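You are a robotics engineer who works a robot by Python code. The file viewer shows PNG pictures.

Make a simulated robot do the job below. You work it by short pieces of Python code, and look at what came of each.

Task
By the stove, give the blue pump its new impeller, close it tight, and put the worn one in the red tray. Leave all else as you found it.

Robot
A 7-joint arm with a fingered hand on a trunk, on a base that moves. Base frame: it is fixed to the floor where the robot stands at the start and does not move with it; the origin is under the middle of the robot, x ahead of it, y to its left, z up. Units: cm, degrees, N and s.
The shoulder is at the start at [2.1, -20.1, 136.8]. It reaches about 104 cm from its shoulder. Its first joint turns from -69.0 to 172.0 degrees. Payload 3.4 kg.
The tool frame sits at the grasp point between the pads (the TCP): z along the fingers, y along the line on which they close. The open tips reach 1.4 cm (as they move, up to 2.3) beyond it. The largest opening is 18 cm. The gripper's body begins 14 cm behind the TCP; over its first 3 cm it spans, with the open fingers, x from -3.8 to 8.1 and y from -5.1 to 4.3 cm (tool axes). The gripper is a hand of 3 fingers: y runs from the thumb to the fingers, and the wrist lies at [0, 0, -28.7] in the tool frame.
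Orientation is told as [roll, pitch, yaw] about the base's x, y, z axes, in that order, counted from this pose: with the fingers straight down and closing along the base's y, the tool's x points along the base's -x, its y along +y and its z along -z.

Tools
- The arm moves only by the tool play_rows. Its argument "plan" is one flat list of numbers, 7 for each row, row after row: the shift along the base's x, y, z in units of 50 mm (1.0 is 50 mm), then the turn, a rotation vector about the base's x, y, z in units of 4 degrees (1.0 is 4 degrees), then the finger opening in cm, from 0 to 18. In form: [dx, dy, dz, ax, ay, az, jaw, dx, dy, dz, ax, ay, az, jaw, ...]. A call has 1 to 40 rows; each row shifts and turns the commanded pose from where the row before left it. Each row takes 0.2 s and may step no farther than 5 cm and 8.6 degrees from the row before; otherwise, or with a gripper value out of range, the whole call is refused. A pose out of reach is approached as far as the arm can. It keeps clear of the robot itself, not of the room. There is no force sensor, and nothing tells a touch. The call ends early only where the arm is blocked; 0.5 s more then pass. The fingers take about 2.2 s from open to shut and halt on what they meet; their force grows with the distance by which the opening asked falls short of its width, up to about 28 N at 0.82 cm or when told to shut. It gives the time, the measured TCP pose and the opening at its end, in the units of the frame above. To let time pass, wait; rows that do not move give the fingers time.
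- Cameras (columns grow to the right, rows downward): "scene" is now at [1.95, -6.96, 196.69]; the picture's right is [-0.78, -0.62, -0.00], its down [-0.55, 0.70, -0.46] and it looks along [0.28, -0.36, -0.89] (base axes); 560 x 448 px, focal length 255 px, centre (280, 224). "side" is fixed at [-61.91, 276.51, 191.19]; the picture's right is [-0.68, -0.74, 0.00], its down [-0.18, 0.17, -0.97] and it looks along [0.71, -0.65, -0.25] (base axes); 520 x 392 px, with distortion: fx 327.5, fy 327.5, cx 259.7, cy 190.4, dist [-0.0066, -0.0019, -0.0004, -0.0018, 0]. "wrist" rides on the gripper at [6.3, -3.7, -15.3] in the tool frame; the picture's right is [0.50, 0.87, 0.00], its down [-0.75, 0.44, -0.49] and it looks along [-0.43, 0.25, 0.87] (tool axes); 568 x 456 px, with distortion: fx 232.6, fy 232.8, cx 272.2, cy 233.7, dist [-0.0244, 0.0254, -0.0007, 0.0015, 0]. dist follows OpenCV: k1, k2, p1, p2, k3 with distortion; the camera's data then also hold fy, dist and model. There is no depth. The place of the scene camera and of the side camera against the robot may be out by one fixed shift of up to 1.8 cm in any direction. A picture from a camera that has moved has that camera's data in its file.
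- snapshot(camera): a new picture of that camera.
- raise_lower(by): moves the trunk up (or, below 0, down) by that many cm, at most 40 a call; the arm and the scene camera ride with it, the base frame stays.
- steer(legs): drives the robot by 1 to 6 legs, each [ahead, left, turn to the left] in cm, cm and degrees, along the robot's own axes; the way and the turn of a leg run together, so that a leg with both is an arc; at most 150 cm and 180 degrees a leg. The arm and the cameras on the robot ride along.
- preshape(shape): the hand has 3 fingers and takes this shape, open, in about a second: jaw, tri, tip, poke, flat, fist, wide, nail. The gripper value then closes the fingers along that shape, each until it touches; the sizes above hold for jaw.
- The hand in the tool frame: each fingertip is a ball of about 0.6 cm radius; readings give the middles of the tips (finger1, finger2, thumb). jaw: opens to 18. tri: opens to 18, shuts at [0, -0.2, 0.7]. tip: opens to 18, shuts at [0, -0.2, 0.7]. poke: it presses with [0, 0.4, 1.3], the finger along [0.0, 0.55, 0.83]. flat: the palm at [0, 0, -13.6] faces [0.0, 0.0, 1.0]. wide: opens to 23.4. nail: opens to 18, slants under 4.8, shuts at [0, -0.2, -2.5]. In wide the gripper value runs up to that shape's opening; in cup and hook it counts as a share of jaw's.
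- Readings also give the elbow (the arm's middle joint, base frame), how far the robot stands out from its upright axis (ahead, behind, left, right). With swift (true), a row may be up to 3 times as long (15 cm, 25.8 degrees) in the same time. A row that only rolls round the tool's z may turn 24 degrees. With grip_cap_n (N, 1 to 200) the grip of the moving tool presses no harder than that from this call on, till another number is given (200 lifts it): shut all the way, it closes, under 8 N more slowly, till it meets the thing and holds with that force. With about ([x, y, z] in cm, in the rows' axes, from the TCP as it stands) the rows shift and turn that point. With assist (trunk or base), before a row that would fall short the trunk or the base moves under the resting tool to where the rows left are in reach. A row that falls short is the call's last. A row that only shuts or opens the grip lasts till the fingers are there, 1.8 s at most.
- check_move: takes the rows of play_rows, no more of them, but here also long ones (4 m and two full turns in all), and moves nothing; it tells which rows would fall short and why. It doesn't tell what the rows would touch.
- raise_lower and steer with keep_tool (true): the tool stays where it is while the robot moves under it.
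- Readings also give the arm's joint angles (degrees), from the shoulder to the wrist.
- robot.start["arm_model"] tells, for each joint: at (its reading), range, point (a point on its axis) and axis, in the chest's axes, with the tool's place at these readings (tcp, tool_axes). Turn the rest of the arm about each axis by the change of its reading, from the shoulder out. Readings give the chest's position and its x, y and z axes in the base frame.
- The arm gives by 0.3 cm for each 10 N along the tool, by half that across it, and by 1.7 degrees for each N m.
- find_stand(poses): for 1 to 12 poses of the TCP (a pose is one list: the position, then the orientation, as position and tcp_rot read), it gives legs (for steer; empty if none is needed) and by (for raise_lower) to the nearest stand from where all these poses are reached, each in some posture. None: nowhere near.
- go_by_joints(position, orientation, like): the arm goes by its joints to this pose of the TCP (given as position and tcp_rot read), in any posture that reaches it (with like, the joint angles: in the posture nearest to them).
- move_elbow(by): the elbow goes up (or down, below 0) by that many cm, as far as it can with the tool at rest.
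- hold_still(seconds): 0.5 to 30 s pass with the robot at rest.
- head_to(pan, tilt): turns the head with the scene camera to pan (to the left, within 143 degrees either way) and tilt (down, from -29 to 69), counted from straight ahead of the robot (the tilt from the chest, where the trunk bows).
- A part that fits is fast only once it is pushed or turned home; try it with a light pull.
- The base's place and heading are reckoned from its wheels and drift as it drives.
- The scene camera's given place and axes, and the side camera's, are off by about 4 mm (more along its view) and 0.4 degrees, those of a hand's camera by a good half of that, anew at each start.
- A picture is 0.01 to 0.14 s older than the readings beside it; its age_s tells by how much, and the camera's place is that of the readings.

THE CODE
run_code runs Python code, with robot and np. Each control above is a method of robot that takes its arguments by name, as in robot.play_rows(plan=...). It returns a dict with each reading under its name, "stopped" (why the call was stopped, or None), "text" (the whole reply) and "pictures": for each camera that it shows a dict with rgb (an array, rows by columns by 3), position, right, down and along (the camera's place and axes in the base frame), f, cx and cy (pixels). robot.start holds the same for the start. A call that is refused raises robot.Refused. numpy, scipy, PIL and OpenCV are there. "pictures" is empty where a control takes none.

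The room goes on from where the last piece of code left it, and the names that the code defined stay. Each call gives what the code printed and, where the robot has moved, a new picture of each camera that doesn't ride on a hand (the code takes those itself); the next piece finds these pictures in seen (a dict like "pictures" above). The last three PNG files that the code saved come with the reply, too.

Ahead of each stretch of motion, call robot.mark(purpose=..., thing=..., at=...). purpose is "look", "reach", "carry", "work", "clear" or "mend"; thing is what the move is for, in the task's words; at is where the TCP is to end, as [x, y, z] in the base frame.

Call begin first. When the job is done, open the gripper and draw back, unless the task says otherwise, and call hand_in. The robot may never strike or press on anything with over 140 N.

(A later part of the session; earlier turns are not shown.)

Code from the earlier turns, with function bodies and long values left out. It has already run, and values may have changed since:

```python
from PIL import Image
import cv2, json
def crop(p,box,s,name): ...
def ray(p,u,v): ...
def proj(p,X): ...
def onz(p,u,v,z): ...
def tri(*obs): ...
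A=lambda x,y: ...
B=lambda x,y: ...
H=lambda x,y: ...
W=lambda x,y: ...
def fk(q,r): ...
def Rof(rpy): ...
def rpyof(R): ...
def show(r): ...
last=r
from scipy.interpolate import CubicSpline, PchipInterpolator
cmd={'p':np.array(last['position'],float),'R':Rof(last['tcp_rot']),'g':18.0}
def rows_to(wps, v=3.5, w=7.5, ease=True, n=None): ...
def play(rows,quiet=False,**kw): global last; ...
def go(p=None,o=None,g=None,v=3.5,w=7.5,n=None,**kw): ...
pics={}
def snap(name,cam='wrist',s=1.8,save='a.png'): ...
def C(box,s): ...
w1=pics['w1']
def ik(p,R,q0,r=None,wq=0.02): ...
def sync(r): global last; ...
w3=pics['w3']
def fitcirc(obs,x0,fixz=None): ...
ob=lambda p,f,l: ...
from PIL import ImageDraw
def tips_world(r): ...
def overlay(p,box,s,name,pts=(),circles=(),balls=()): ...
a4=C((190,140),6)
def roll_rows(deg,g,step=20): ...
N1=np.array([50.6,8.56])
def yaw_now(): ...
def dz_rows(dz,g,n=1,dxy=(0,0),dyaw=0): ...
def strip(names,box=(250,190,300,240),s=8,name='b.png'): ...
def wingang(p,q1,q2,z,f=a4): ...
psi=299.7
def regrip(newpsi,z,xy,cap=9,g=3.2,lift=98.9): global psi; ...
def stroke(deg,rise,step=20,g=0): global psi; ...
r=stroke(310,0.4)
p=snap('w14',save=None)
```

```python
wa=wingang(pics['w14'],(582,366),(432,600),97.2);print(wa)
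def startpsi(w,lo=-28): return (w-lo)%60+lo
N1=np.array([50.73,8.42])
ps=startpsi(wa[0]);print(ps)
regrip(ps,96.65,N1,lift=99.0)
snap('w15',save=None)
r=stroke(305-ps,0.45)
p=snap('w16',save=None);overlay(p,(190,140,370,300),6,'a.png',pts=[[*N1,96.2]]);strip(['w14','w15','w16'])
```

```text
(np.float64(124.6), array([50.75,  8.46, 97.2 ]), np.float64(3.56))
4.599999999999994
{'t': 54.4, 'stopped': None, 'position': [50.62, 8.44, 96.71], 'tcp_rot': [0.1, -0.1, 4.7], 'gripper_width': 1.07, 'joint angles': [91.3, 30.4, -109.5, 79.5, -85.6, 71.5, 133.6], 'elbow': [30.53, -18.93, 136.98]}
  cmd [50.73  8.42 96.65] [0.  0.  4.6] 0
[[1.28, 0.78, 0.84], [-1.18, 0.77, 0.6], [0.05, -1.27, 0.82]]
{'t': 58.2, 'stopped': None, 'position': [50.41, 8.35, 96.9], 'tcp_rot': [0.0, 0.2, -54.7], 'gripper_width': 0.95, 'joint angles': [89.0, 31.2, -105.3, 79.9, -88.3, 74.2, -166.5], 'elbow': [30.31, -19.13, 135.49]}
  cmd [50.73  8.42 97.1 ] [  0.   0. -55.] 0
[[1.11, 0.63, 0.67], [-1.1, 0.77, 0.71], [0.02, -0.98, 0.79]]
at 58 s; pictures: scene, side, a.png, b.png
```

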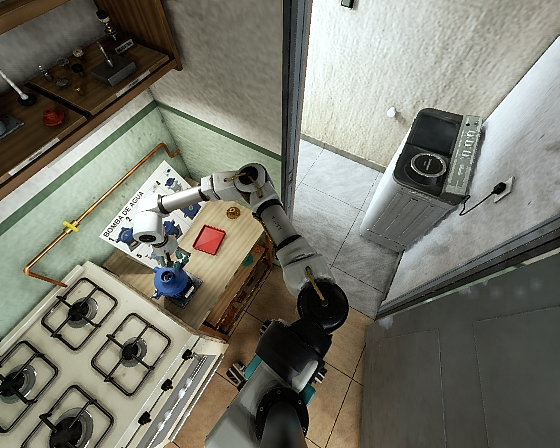

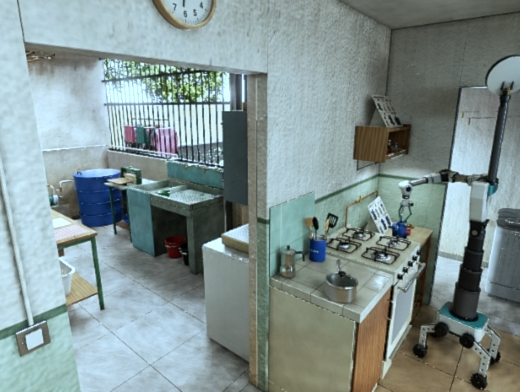

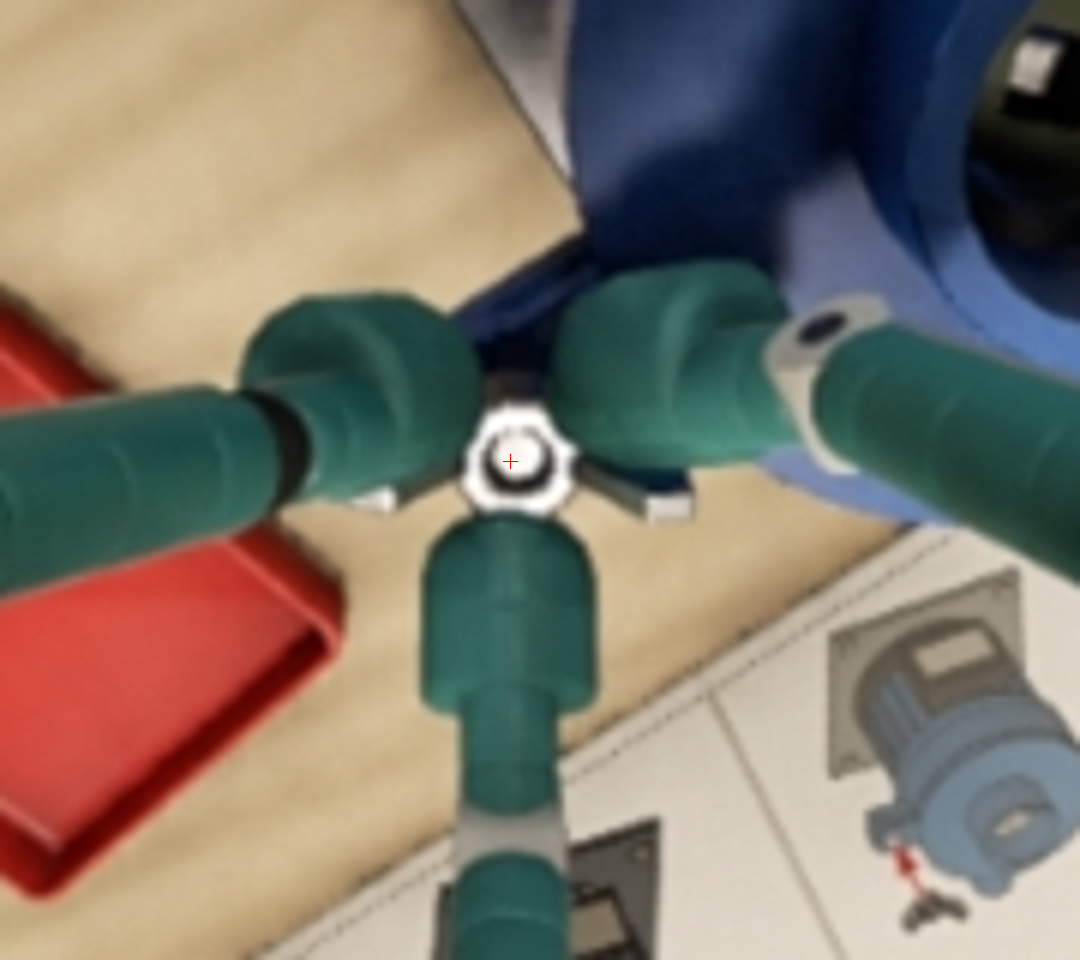

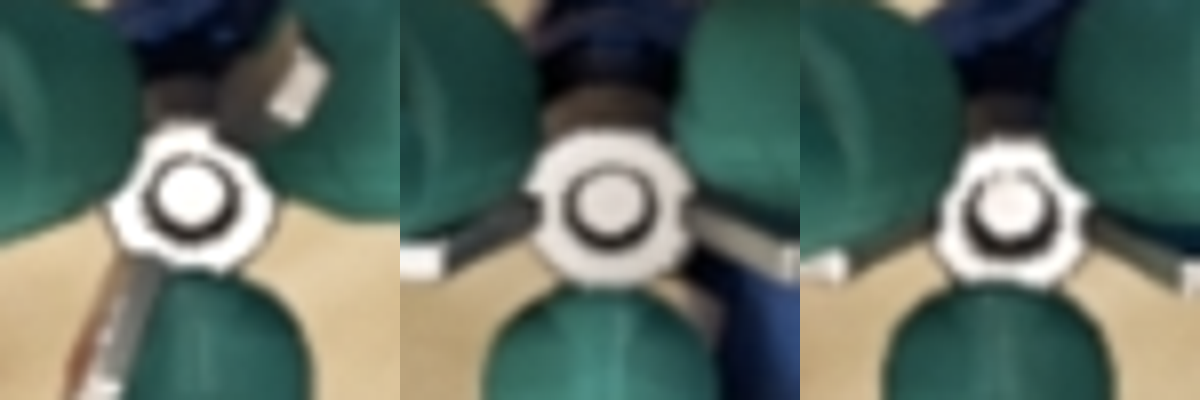

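```python
wa=wingang(pics['w16'],(372,503),(668,506),97.25);print(wa)
def cycle(newpsi,z,xy,deg,rise,lift=2.35,g=3.2,cap=9,step=22):
    global psi
    d=newpsi-psi;s=np.sign(d)*4;top=z+lift
    rows=[[0,0,0,0,0,0,g]]+dz_rows(top-cmd['p'][2],g,2,dxy=np.array(xy)-cmd['p'][:2],dyaw=s)+roll_rows(d-2*s,g,23.9)+dz_rows(0,g,1,dyaw=s)+dz_rows(-lift,g,2)
    play(rows,quiet=True);psi=newpsi
    r0=play([[0,0,0,0,0,0,0]],quiet=True,grip_cap_n=cap)
    p0=snap('g%d'%len(pics),save=None)
    rows=roll_rows(deg,0,step)
    for r_ in rows: r_[2]=rise/5/len(rows)
    r=play(rows,quiet=True);psi+=deg
    k='s%d'%len(pics);p1=snap(k,save=None)
    print(k,'t',r['t'],'grip',r0['position'],r0['gripper_width'],'end',r['position'],r['gripper_width'],'cmd',cmd['p'].round(2),'J7',r['joint angles'][6],r['tcp_rot'],r['fingertips'])
    return k
N1=np.array([50.66,8.45])
ks=[]
ks.append(cycle(startpsi(wa[0]),96.75,N1,300,.45))
if last['position'][2]<97.15: ks.append(cycle(startpsi(wa[0]),96.85,N1,300,.45))
strip(['w16']+ks)
overlay(pics[ks[-1]],(190,140,370,300),6,'a.png',pts=[[*N1,96.4]])
```

```text
(np.float64(64.6), array([50.85,  8.48, 97.25]), np.float64(3.55))
s20 t 68.2 grip [50.92, 8.61, 96.84] 1.53 end [50.62, 8.35, 97.25] 1.48 cmd [50.66  8.45 97.2 ] J7 -165.9 [0.1, -0.3, -55.2] [[1.21, 0.65, 0.69], [-0.89, 0.46, 0.79], [0.02, -1.22, 0.63]]
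at 68 s; pictures: scene, side, b.png, a.png
```

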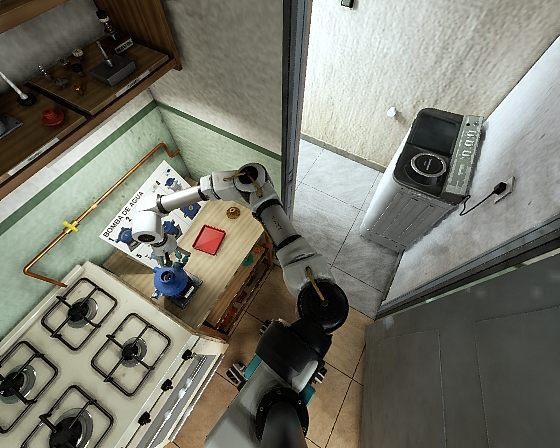

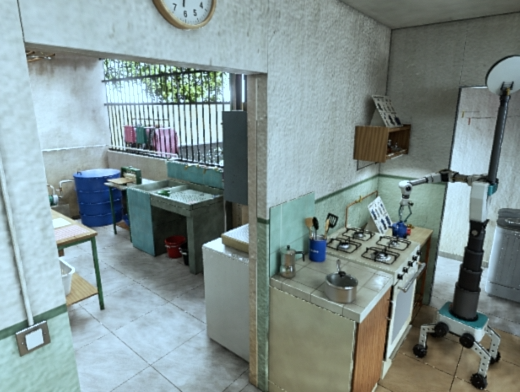

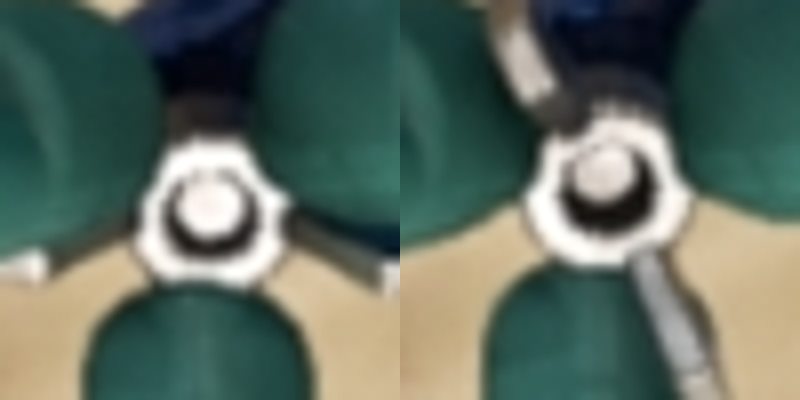

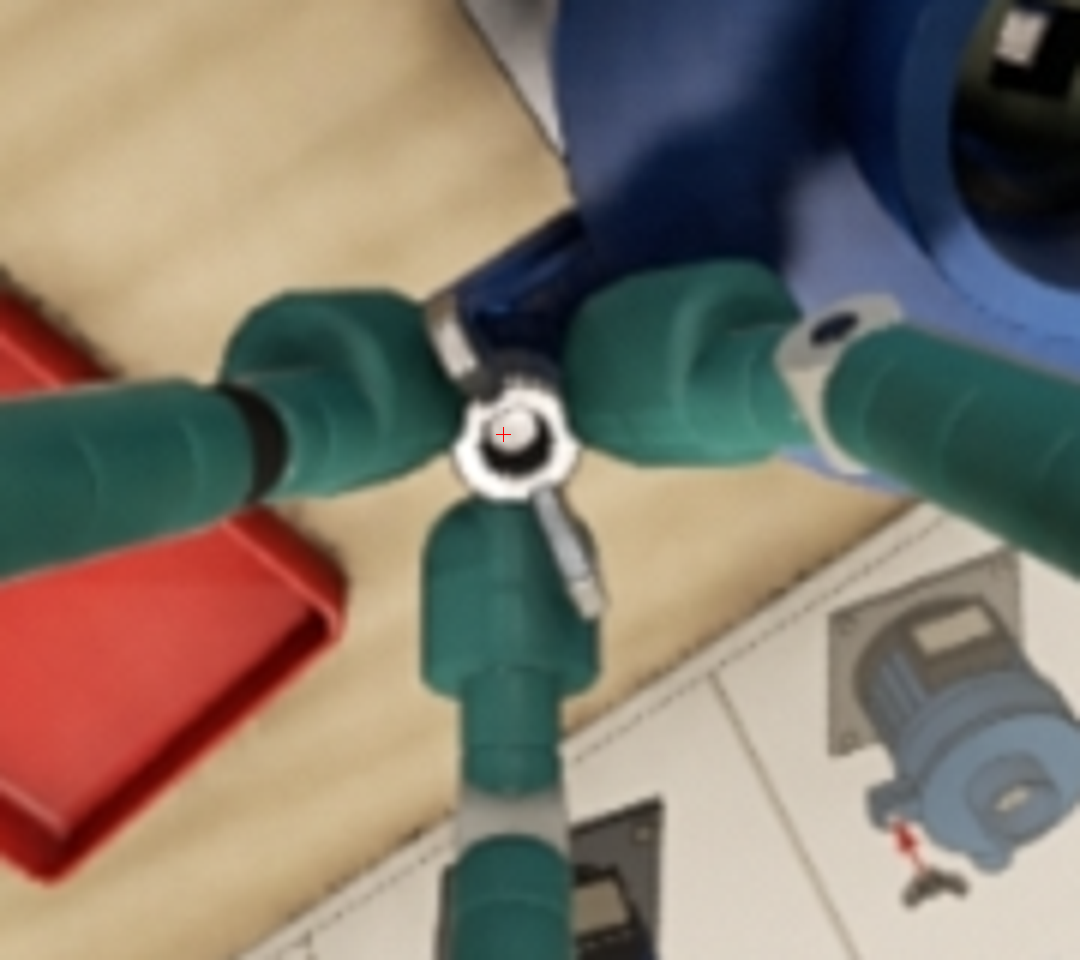

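```python
r=play(dz_rows(.5,0,2));print(r['fingertips'])
p=snap('w17',save=None);overlay(p,(190,140,370,300),6,'a.png',pts=[[*N1,96.0]]);strip(['g19','s20','w17'])
```

```text
{'t': 69.2, 'stopped': None, 'position': [50.59, 8.57, 97.91], 'tcp_rot': [0.1, -0.2, -55.3], 'gripper_width': 1.44, 'joint angles': [89.7, 31.1, -104.9, 80.2, -88.2, 75.1, -165.6], 'elbow': [30.18, -19.13, 135.9]}
  cmd [50.66  8.45 97.7 ] [  0.    0.  -55.4] 0
[[1.21, 0.65, 0.69], [-0.89, 0.46, 0.79], [0.0, -1.28, 0.59]]
at 69 s; pictures: scene, side, a.png, b.png
```

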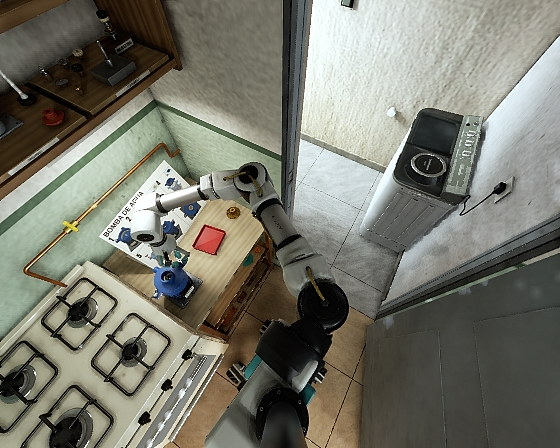

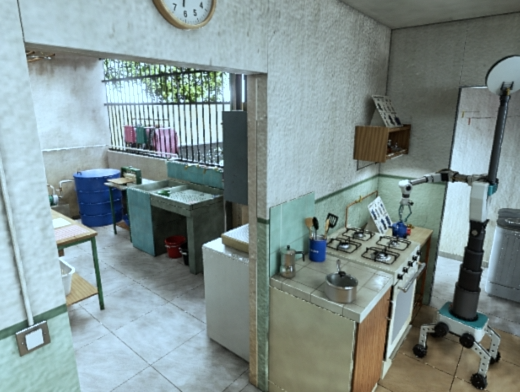

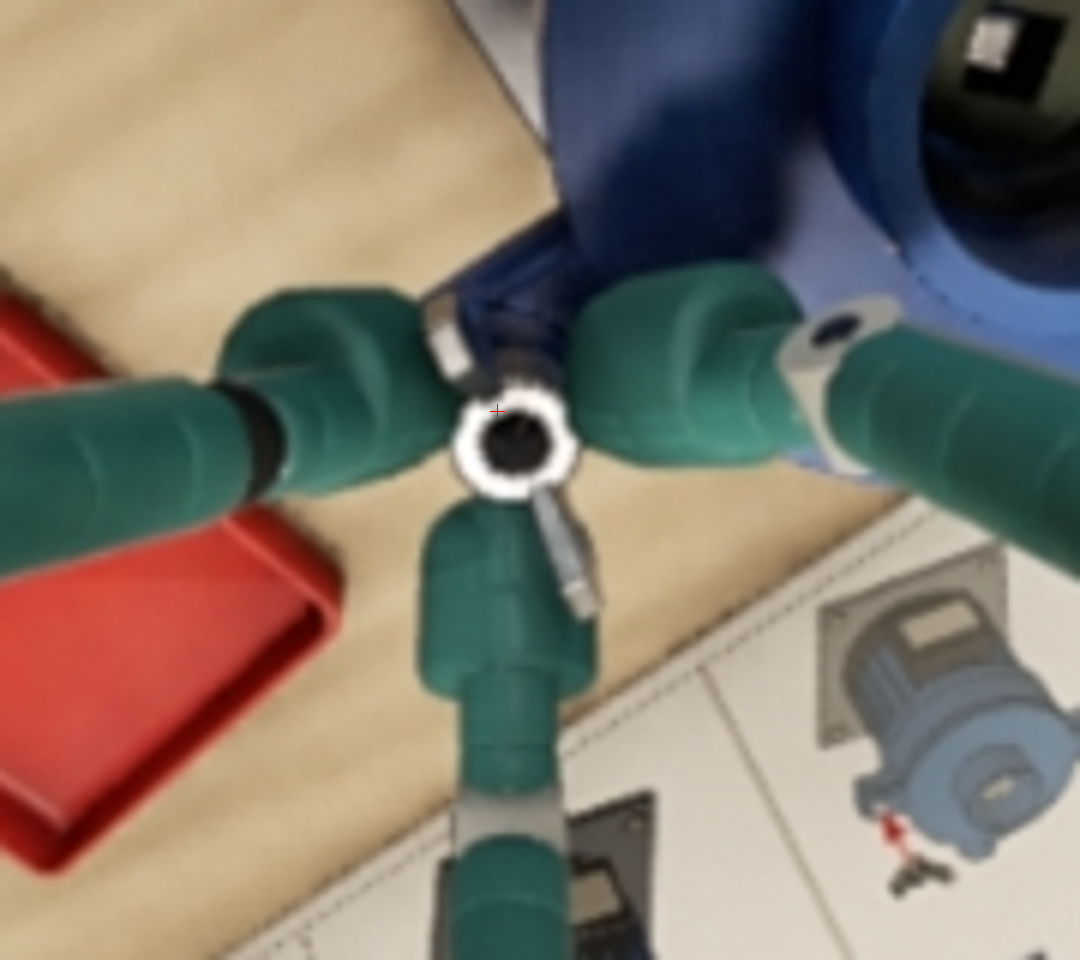

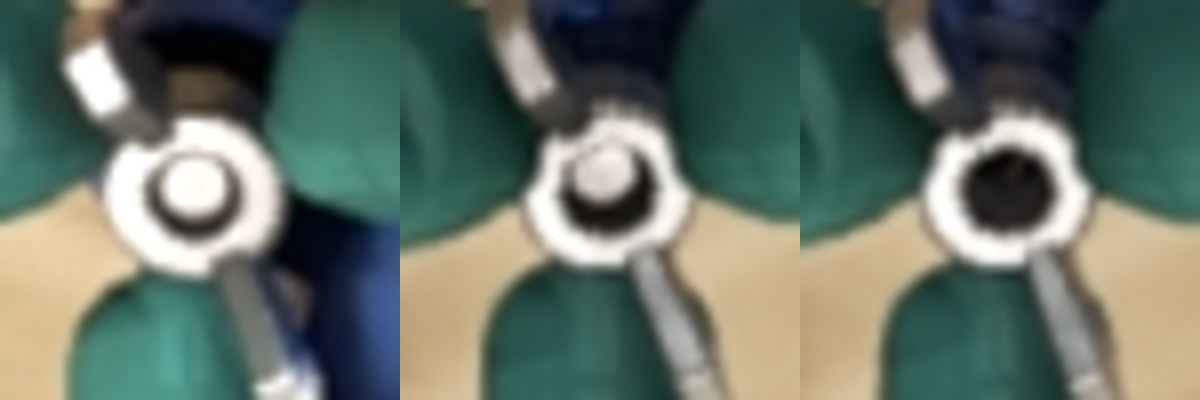

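```python
def ortho(p,z,xr,yr,res=0.05,name='a.png',grid=5,marks=()):
    xs=np.arange(xr[1],xr[0],-res);ys=np.arange(yr[1],yr[0],-res)
    X,Y=np.meshgrid(xs,ys,indexing='ij')
    uv=proj(p,np.c_[X.ravel(),Y.ravel(),np.full(X.size,z)]).reshape(*X.shape,2).astype(np.float32)
    img=cv2.remap(p['rgb'],uv[...,0],uv[...,1],cv2.INTER_CUBIC)
    im=Image.fromarray(img)
    d=ImageDraw.Draw(im)
    if grid:
        for x in np.arange(np.ceil(xr[0]/grid)*grid,xr[1],grid):
            v=(xr[1]-x)/res;d.line([0,v,12,v],fill='red');d.text((14,v-5),'%g'%x,fill='red')
            for y in np.arange(np.ceil(yr[0]/grid)*grid,yr[1],grid):
                u=(yr[1]-y)/res;d.ellipse([u-1,v-1,u+1,v+1],fill='red')
        for y in np.arange(np.ceil(yr[0]/grid)*grid,yr[1],grid):
            u=(yr[1]-y)/res;d.line([u,0,u,12],fill='red');d.text((u-5,14),'%g'%y,fill='red')
    for x,y,rad in marks:
        u=(yr[1]-y)/res;v=(xr[1]-x)/res;d.ellipse([u-rad/res,v-rad/res,u+rad/res,v+rad/res],outline='cyan')
    if name: im.save(name)
    return im
ortho(w1,80,(28,75),(-40,28),0.06,'a.png',marks=[(45,-22,6),(42.5,-7.5,4.3),(38.5,1.5,2),(44.5,1,2)])
ortho(w3,80,(28,75),(-40,28),0.06,'b.png')
```

```text
at 69 s; pictures: a.png, b.png
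```

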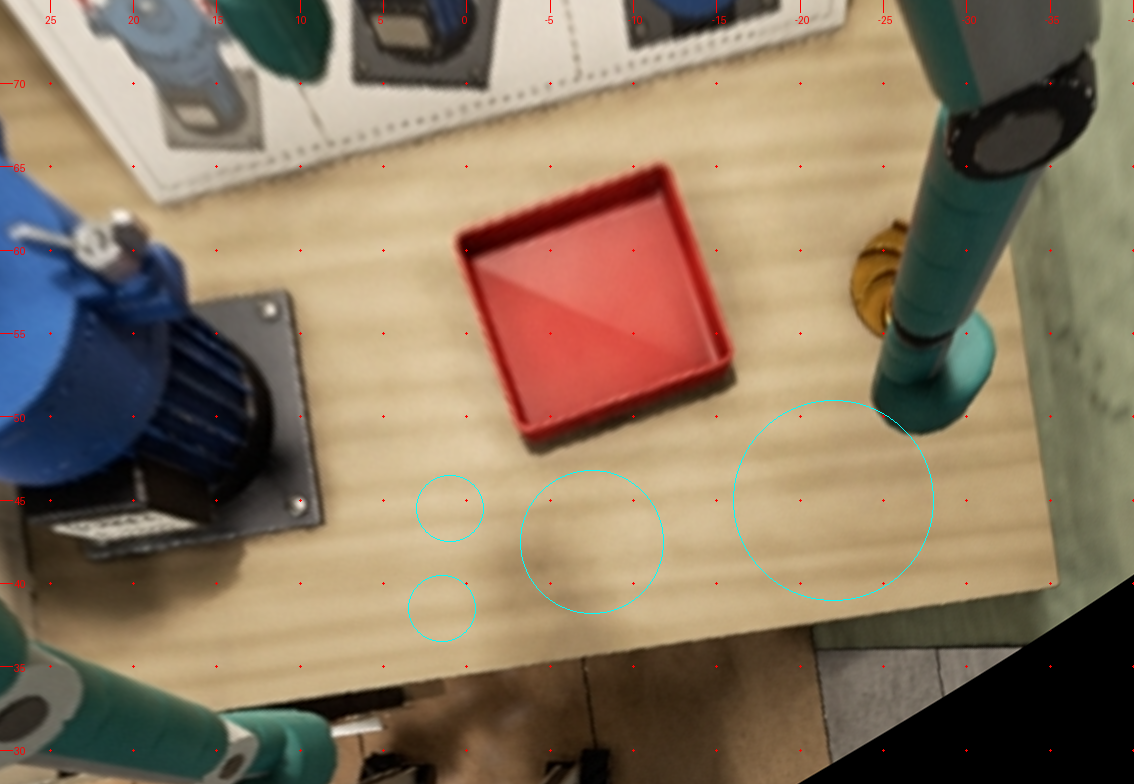

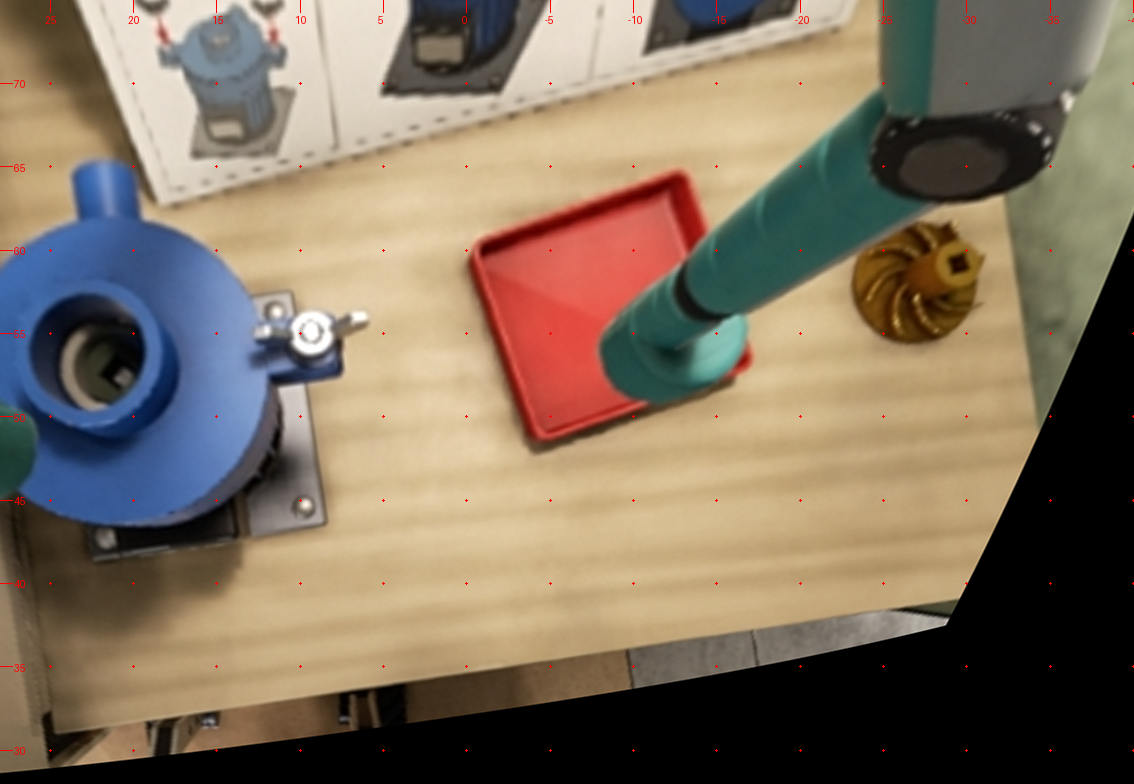

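```python
def path_rows(wps,dyaw=0,yaw_span=(0,1),v=3.0,n=None,gs=None,maxyaw=8.4):
    # translation along a smooth path, with a roll about the vertical spread over yaw_span (share of rows)
    P=np.array([cmd['p']]+[np.array(w,float) for w in wps])
    seg=np.maximum(np.linalg.norm(np.diff(P,axis=0),axis=1),.3);T=np.r_[0,np.cumsum(seg)]
    N=n or max(int(np.ceil(T[-1]/v))+2,int(np.ceil(abs(dyaw)/maxyaw/(yaw_span[1]-yaw_span[0])))+1)
    wts=np.ones(N)
    if N>5: wts[0]=wts[-1]=.35;wts[1]=wts[-2]=.75
    elif N>2: wts[0]=wts[-1]=.6
    ts=np.r_[0,np.cumsum(wts)]/wts.sum()*T[-1];ts[-1]=T[-1]
    ps=PchipInterpolator(T,P)(ts) if len(T)>2 else P[0]+np.outer(ts/T[-1],P[1]-P[0])
    f=np.clip((np.arange(N+1)/N-yaw_span[0])/(yaw_span[1]-yaw_span[0]),0,1)
    g=[cmd['g']]*N if gs is None else np.interp(np.arange(1,N+1)/N,*gs)
    return [list((ps[i+1]-ps[i])/5)+[0,0,dyaw*(f[i+1]-f[i])/4,float(g[i])] for i in range(N)]
stud1_tcp=np.array([50.62,8.45])
robot.mark(purpose='carry',thing='near wing nut',at=[45,0,81.9])
play(dz_rows(2.0,0,2),quiet=True)
d=-20-psi
rows=path_rows([[49.5,6.5,101],[45.5,0.5,99],[45,0,93],[45,0,84]],dyaw=d,yaw_span=(0,.8),maxyaw=22)
print(len(rows),max(abs(r_[5])*4 for r_ in rows))
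try:
    play(rows)
except robot.Refused as e:
    print('refused',e);play(rows,swift=True)
psi+=d
p=snap('w18',save=None);overlay(p,(140,90,420,350),4,'a.png',pts=[[45,0,80]])
```

```text
20 20.287500000000037
refused row 1 steps farther than a row can; nothing moved
{'t': 74.5, 'stopped': None, 'position': [45.17, 0.11, 83.99], 'tcp_rot': [0.0, 0.0, -20.0], 'gripper_width': 1.55, 'joint angles': [81.9, 40.0, -114.1, 84.7, -94.6, 60.3, 157.5], 'elbow': [26.26, -24.43, 131.18]}
  cmd [45.  0. 84.] [  0.   0. -20.] 0.0
at 75 s; pictures: scene, side, a.png
```

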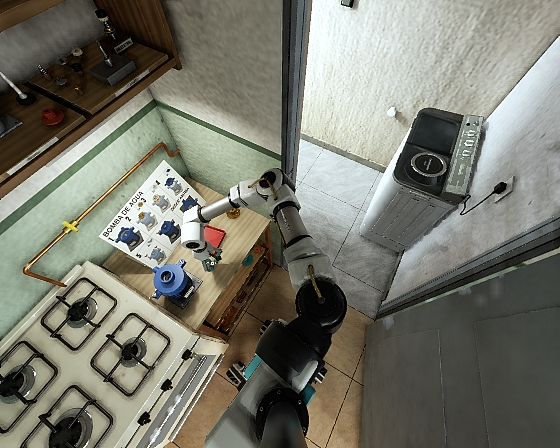

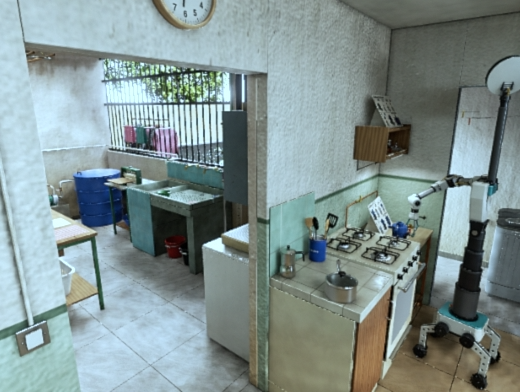

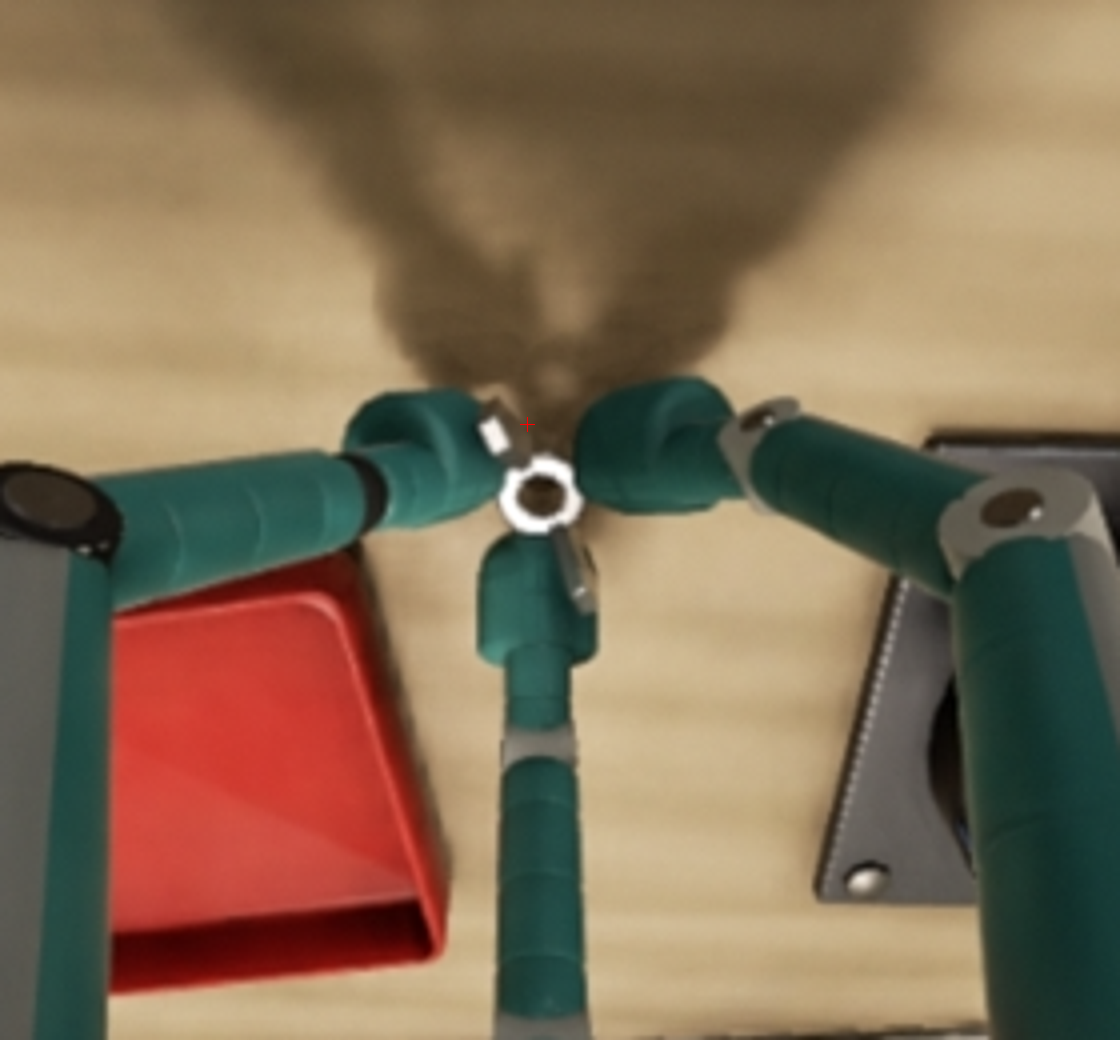

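```python
r=play(dz_rows(-1.6,0,2)+dz_rows(-.6,0,2));print(r['fingertips'])
p=snap('w19',save=None);overlay(p,(190,140,370,300),6,'a.png',pts=[[45,0,80]]);strip(['w18','w19'])
```

```text
{'t': 75.7, 'stopped': None, 'position': [45.09, -0.05, 81.86], 'tcp_rot': [0.0, 0.0, -19.9], 'gripper_width': 1.55, 'joint angles': [79.6, 39.0, -114.2, 82.5, -95.4, 58.6, 156.9], 'elbow': [26.37, -23.69, 129.71]}
  cmd [45.   0.  81.8] [  0.   0. -20.] 0
[[1.12, 0.69, 0.64], [-0.89, 0.46, 0.79], [-0.05, -1.33, 0.58]]
at 76 s; pictures: scene, side, a.png, b.png
```

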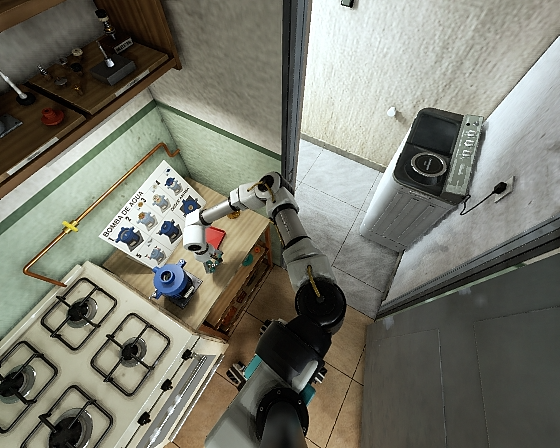

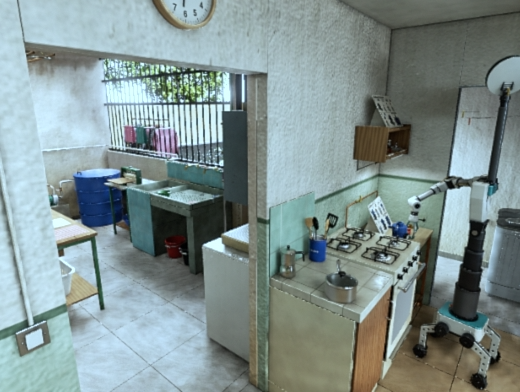

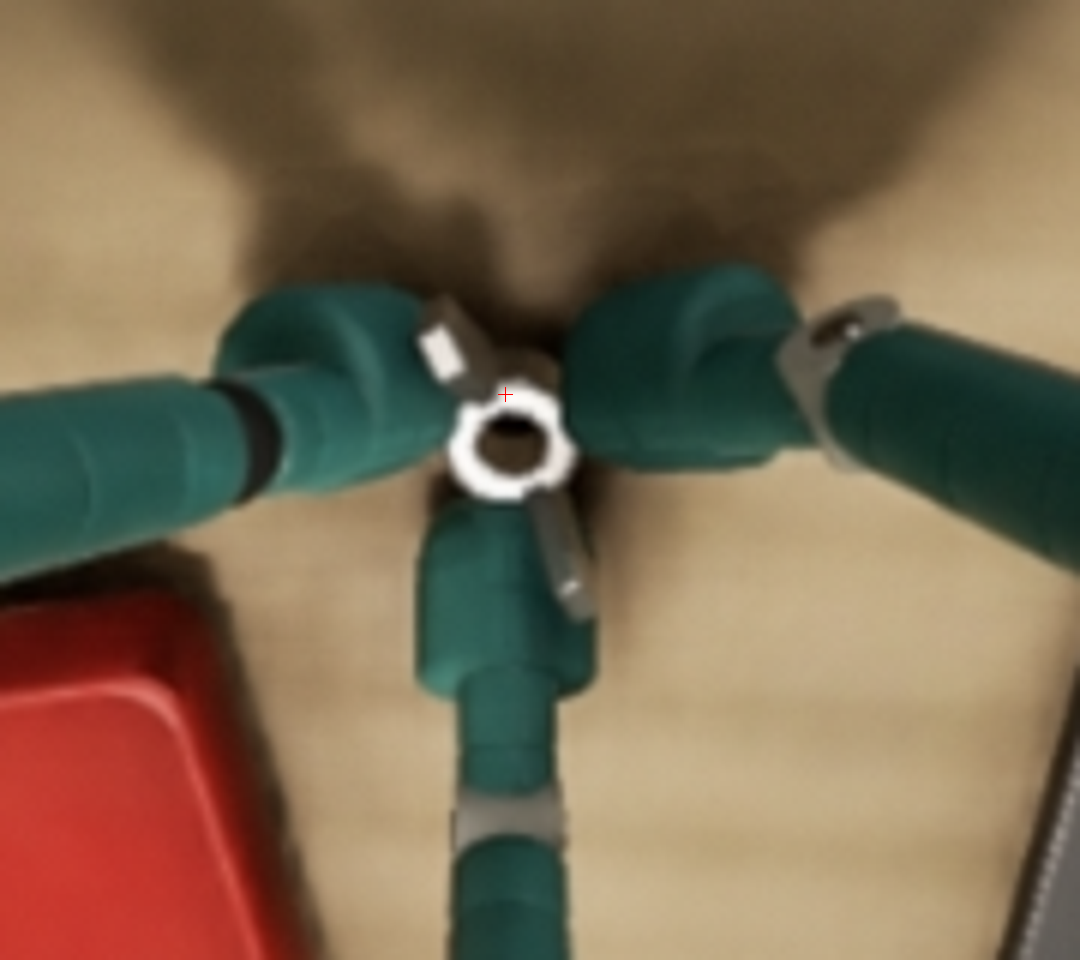

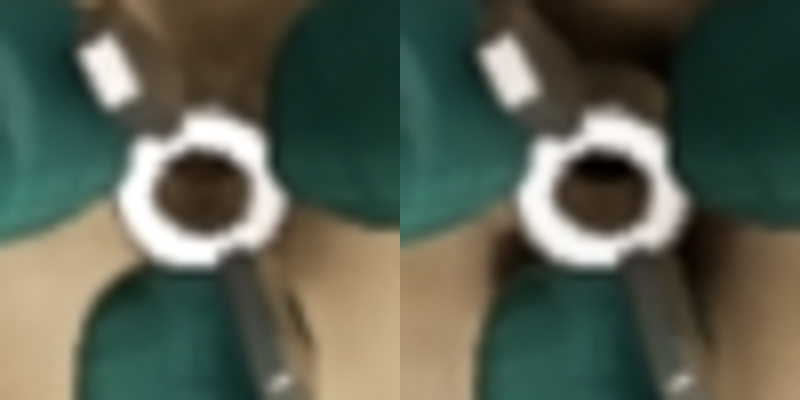

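```python
r=play(dz_rows(-.35,0,2));print(r['fingertips'])
p=snap('w20',save=None);strip(['w18','w19','w20'],box=(240,180,310,250),s=6)
```

```text
{'t': 76.7, 'stopped': None, 'position': [45.09, 0.04, 81.56], 'tcp_rot': [0.0, 0.0, -19.9], 'gripper_width': 1.56, 'joint angles': [79.3, 38.9, -114.2, 82.3, -95.6, 58.3, 157.0], 'elbow': [26.34, -23.49, 129.46]}
  cmd [45.    0.   81.45] [  0.   0. -20.] 0
[[1.12, 0.69, 0.64], [-0.89, 0.46, 0.79], [-0.05, -1.33, 0.58]]
at 77 s; pictures: scene, side, b.png
```

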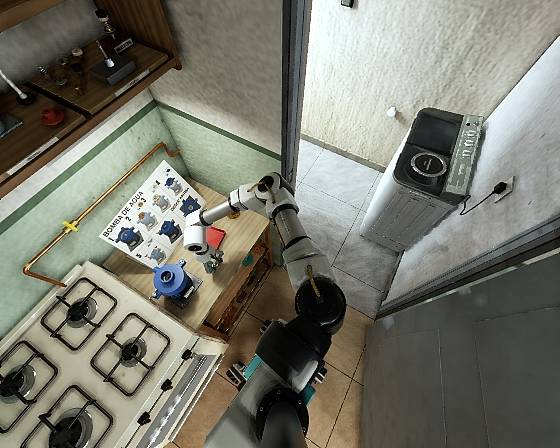

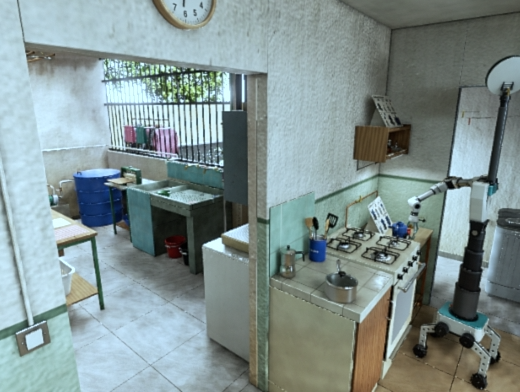

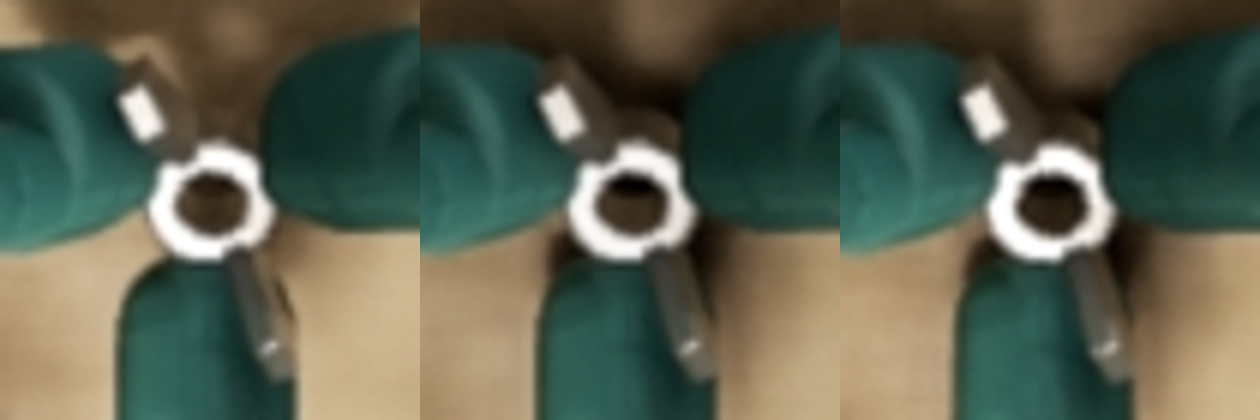

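```python
robot.mark(purpose='clear',thing='near wing nut',at=[45,0,85])
play([[0,0,0,0,0,0,3.2]],quiet=True)
snap('w21',save=None)
nut1_rest=dict(p=cmd['p'].copy(),psi=psi)
N2=np.array([48.35,24.05])
robot.mark(purpose='reach',thing='far wing nut',at=[*N2,96.3])
d=38-psi
rows=path_rows([[45,0,86],[45,0.5,97],[46.5,11,102.5],[48.2,22.5,101.5],[*N2,99.3]],dyaw=d,yaw_span=(.4,.95),v=3.3)
r=play(rows);psi+=d
p=snap('w22',save=None);overlay(p,(190,140,370,300),6,'a.png',pts=[[*N2,96]]);crop(p,(0,0,568,456),1.8,'c.png');strip(['w20','w21'],box=(230,170,320,260),s=6)
```

```text
{'t': 81.6, 'stopped': None, 'position': [48.27, 24.07, 99.1], 'tcp_rot': [0.4, -0.2, 38.0], 'gripper_width': 3.46, 'joint angles': [91.0, 13.0, -105.1, 73.8, -84.8, 75.6, 112.2], 'elbow': [34.04, -7.46, 136.38]}
  cmd [48.35 24.05 99.3 ] [ 0.  0. 38.] 3.2
at 82 s; pictures: scene, side, a.png, c.png, b.png
```

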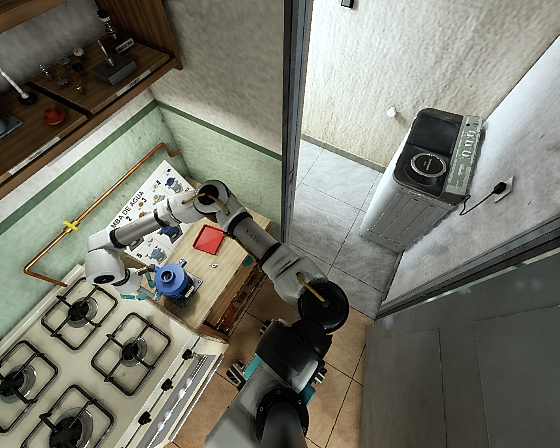

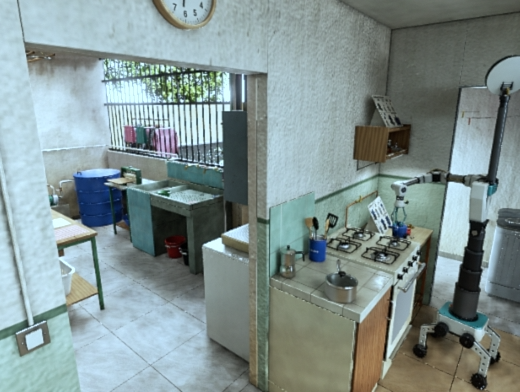

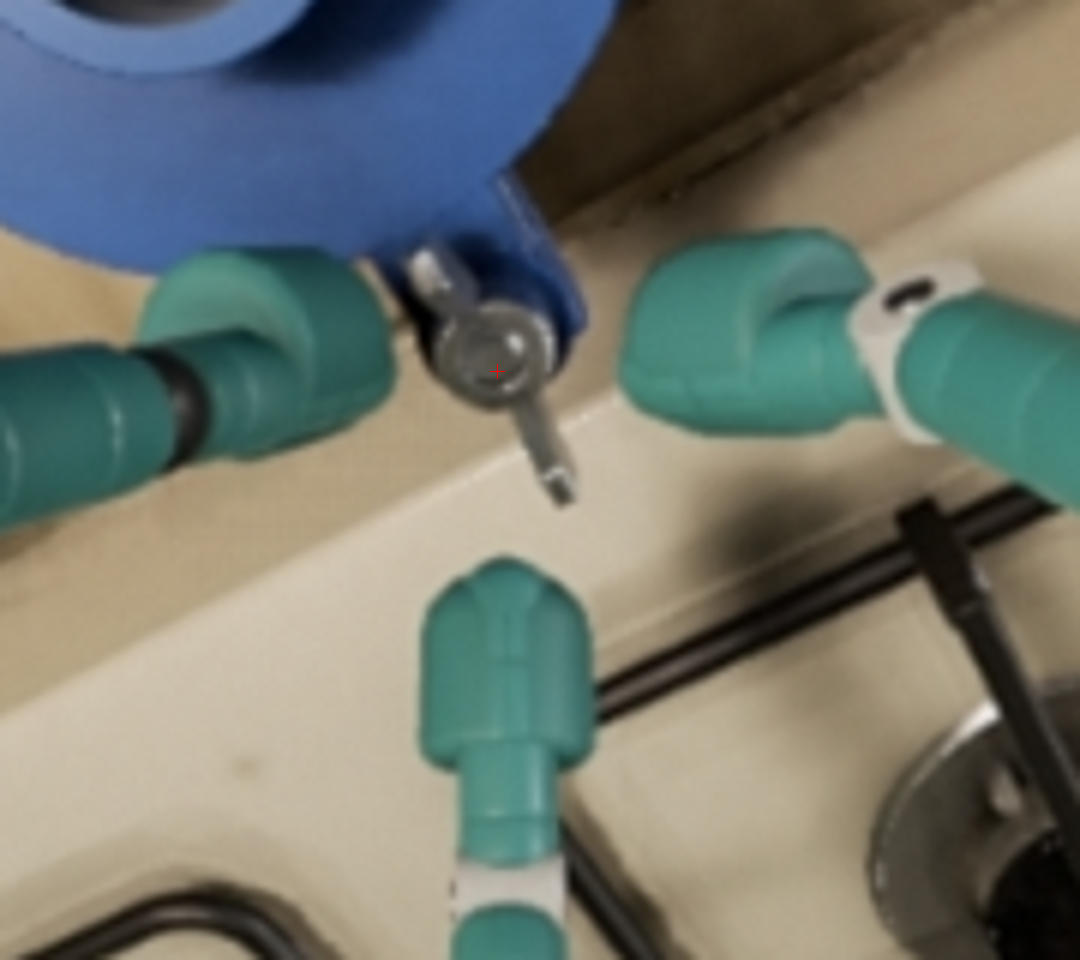

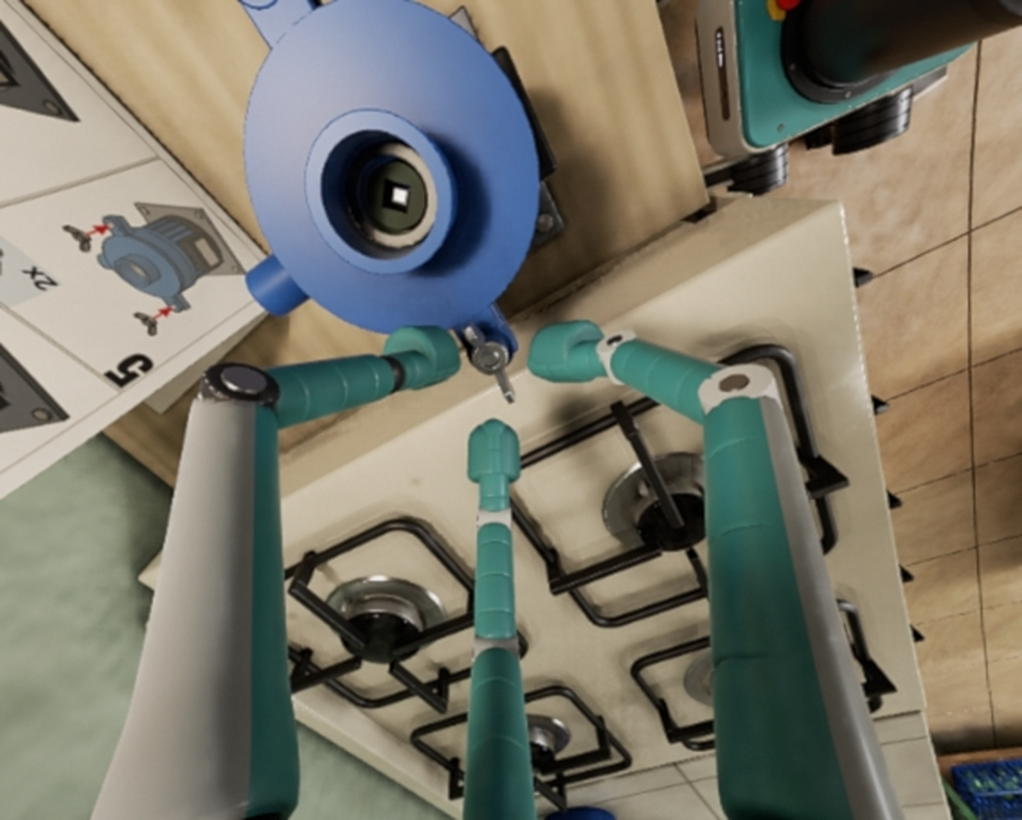

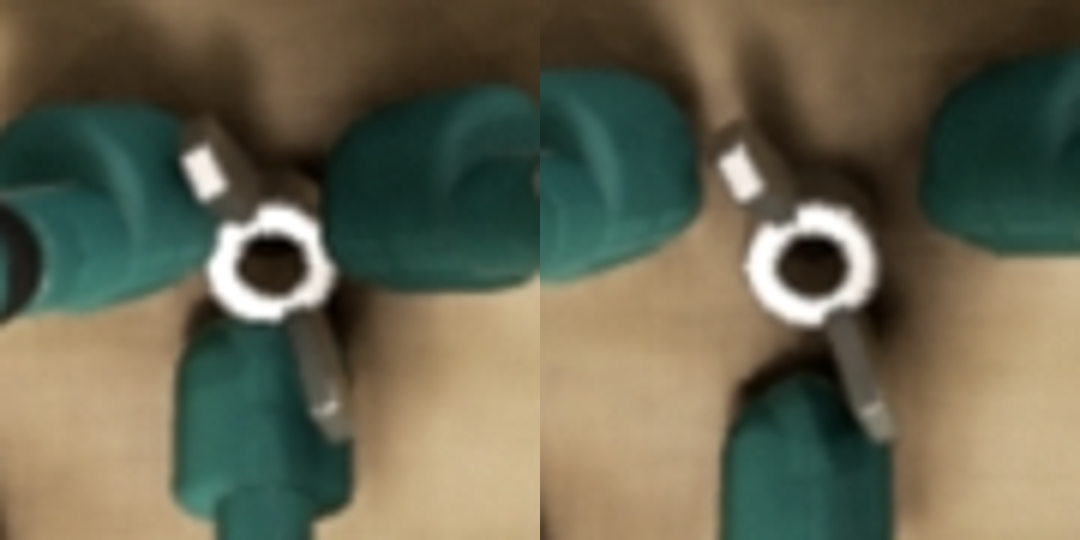

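```python
w22=pics['w22']
print(onz(w22,*a4(495,355),96.0),wingang(w22,(428,268),(559,486),96.9))
N2=np.array([48.33,23.95])
go([*N2,96.4],None,3.2,v=1.2,quiet=True)
r=play([[0,0,0,0,0,0,0]],grip_cap_n=9);print(r['fingertips'])
snap('w23',save=None)
robot.mark(purpose='work',thing='far wing nut',at=[*N2,96.5])
r=stroke(60,0.02,step=15)
p=snap('w24',save=None);overlay(p,(190,140,370,300),6,'a.png',pts=[[*N2,96]]);strip(['w23','w24'],box=(230,170,320,260),s=6)
```

```text
[48.28302635 23.80673192 96.        ] (np.float64(97.2), array([48.28, 23.83, 96.9 ]), np.float64(3.59))
{'t': 84.6, 'stopped': None, 'position': [48.34, 23.95, 96.38], 'tcp_rot': [0.4, -0.3, 37.9], 'gripper_width': 1.46, 'joint angles': [88.7, 12.6, -106.1, 72.5, -86.3, 73.5, 111.9], 'elbow': [33.81, -7.18, 135.06]}
  cmd [48.33 23.95 96.4 ] [ 0.  0. 38.] 0
[[1.17, 0.6, 0.74], [-1.02, 0.41, 0.73], [-0.03, -1.28, 0.75]]
{'t': 86.1, 'stopped': None, 'position': [48.28, 24.02, 96.41], 'tcp_rot': [0.1, 0.0, 98.4], 'gripper_width': 1.42, 'joint angles': [88.2, 12.2, -105.7, 72.0, -86.8, 74.3, 51.5], 'elbow': [33.74, -6.96, 134.91]}
  cmd [48.33 23.95 96.42] [ 0.  0. 98.] 0
[[1.09, 0.74, 0.65], [-1.02, 0.41, 0.73], [0.02, -1.21, 0.65]]
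at 86 s; pictures: scene, side, a.png, b.png
```

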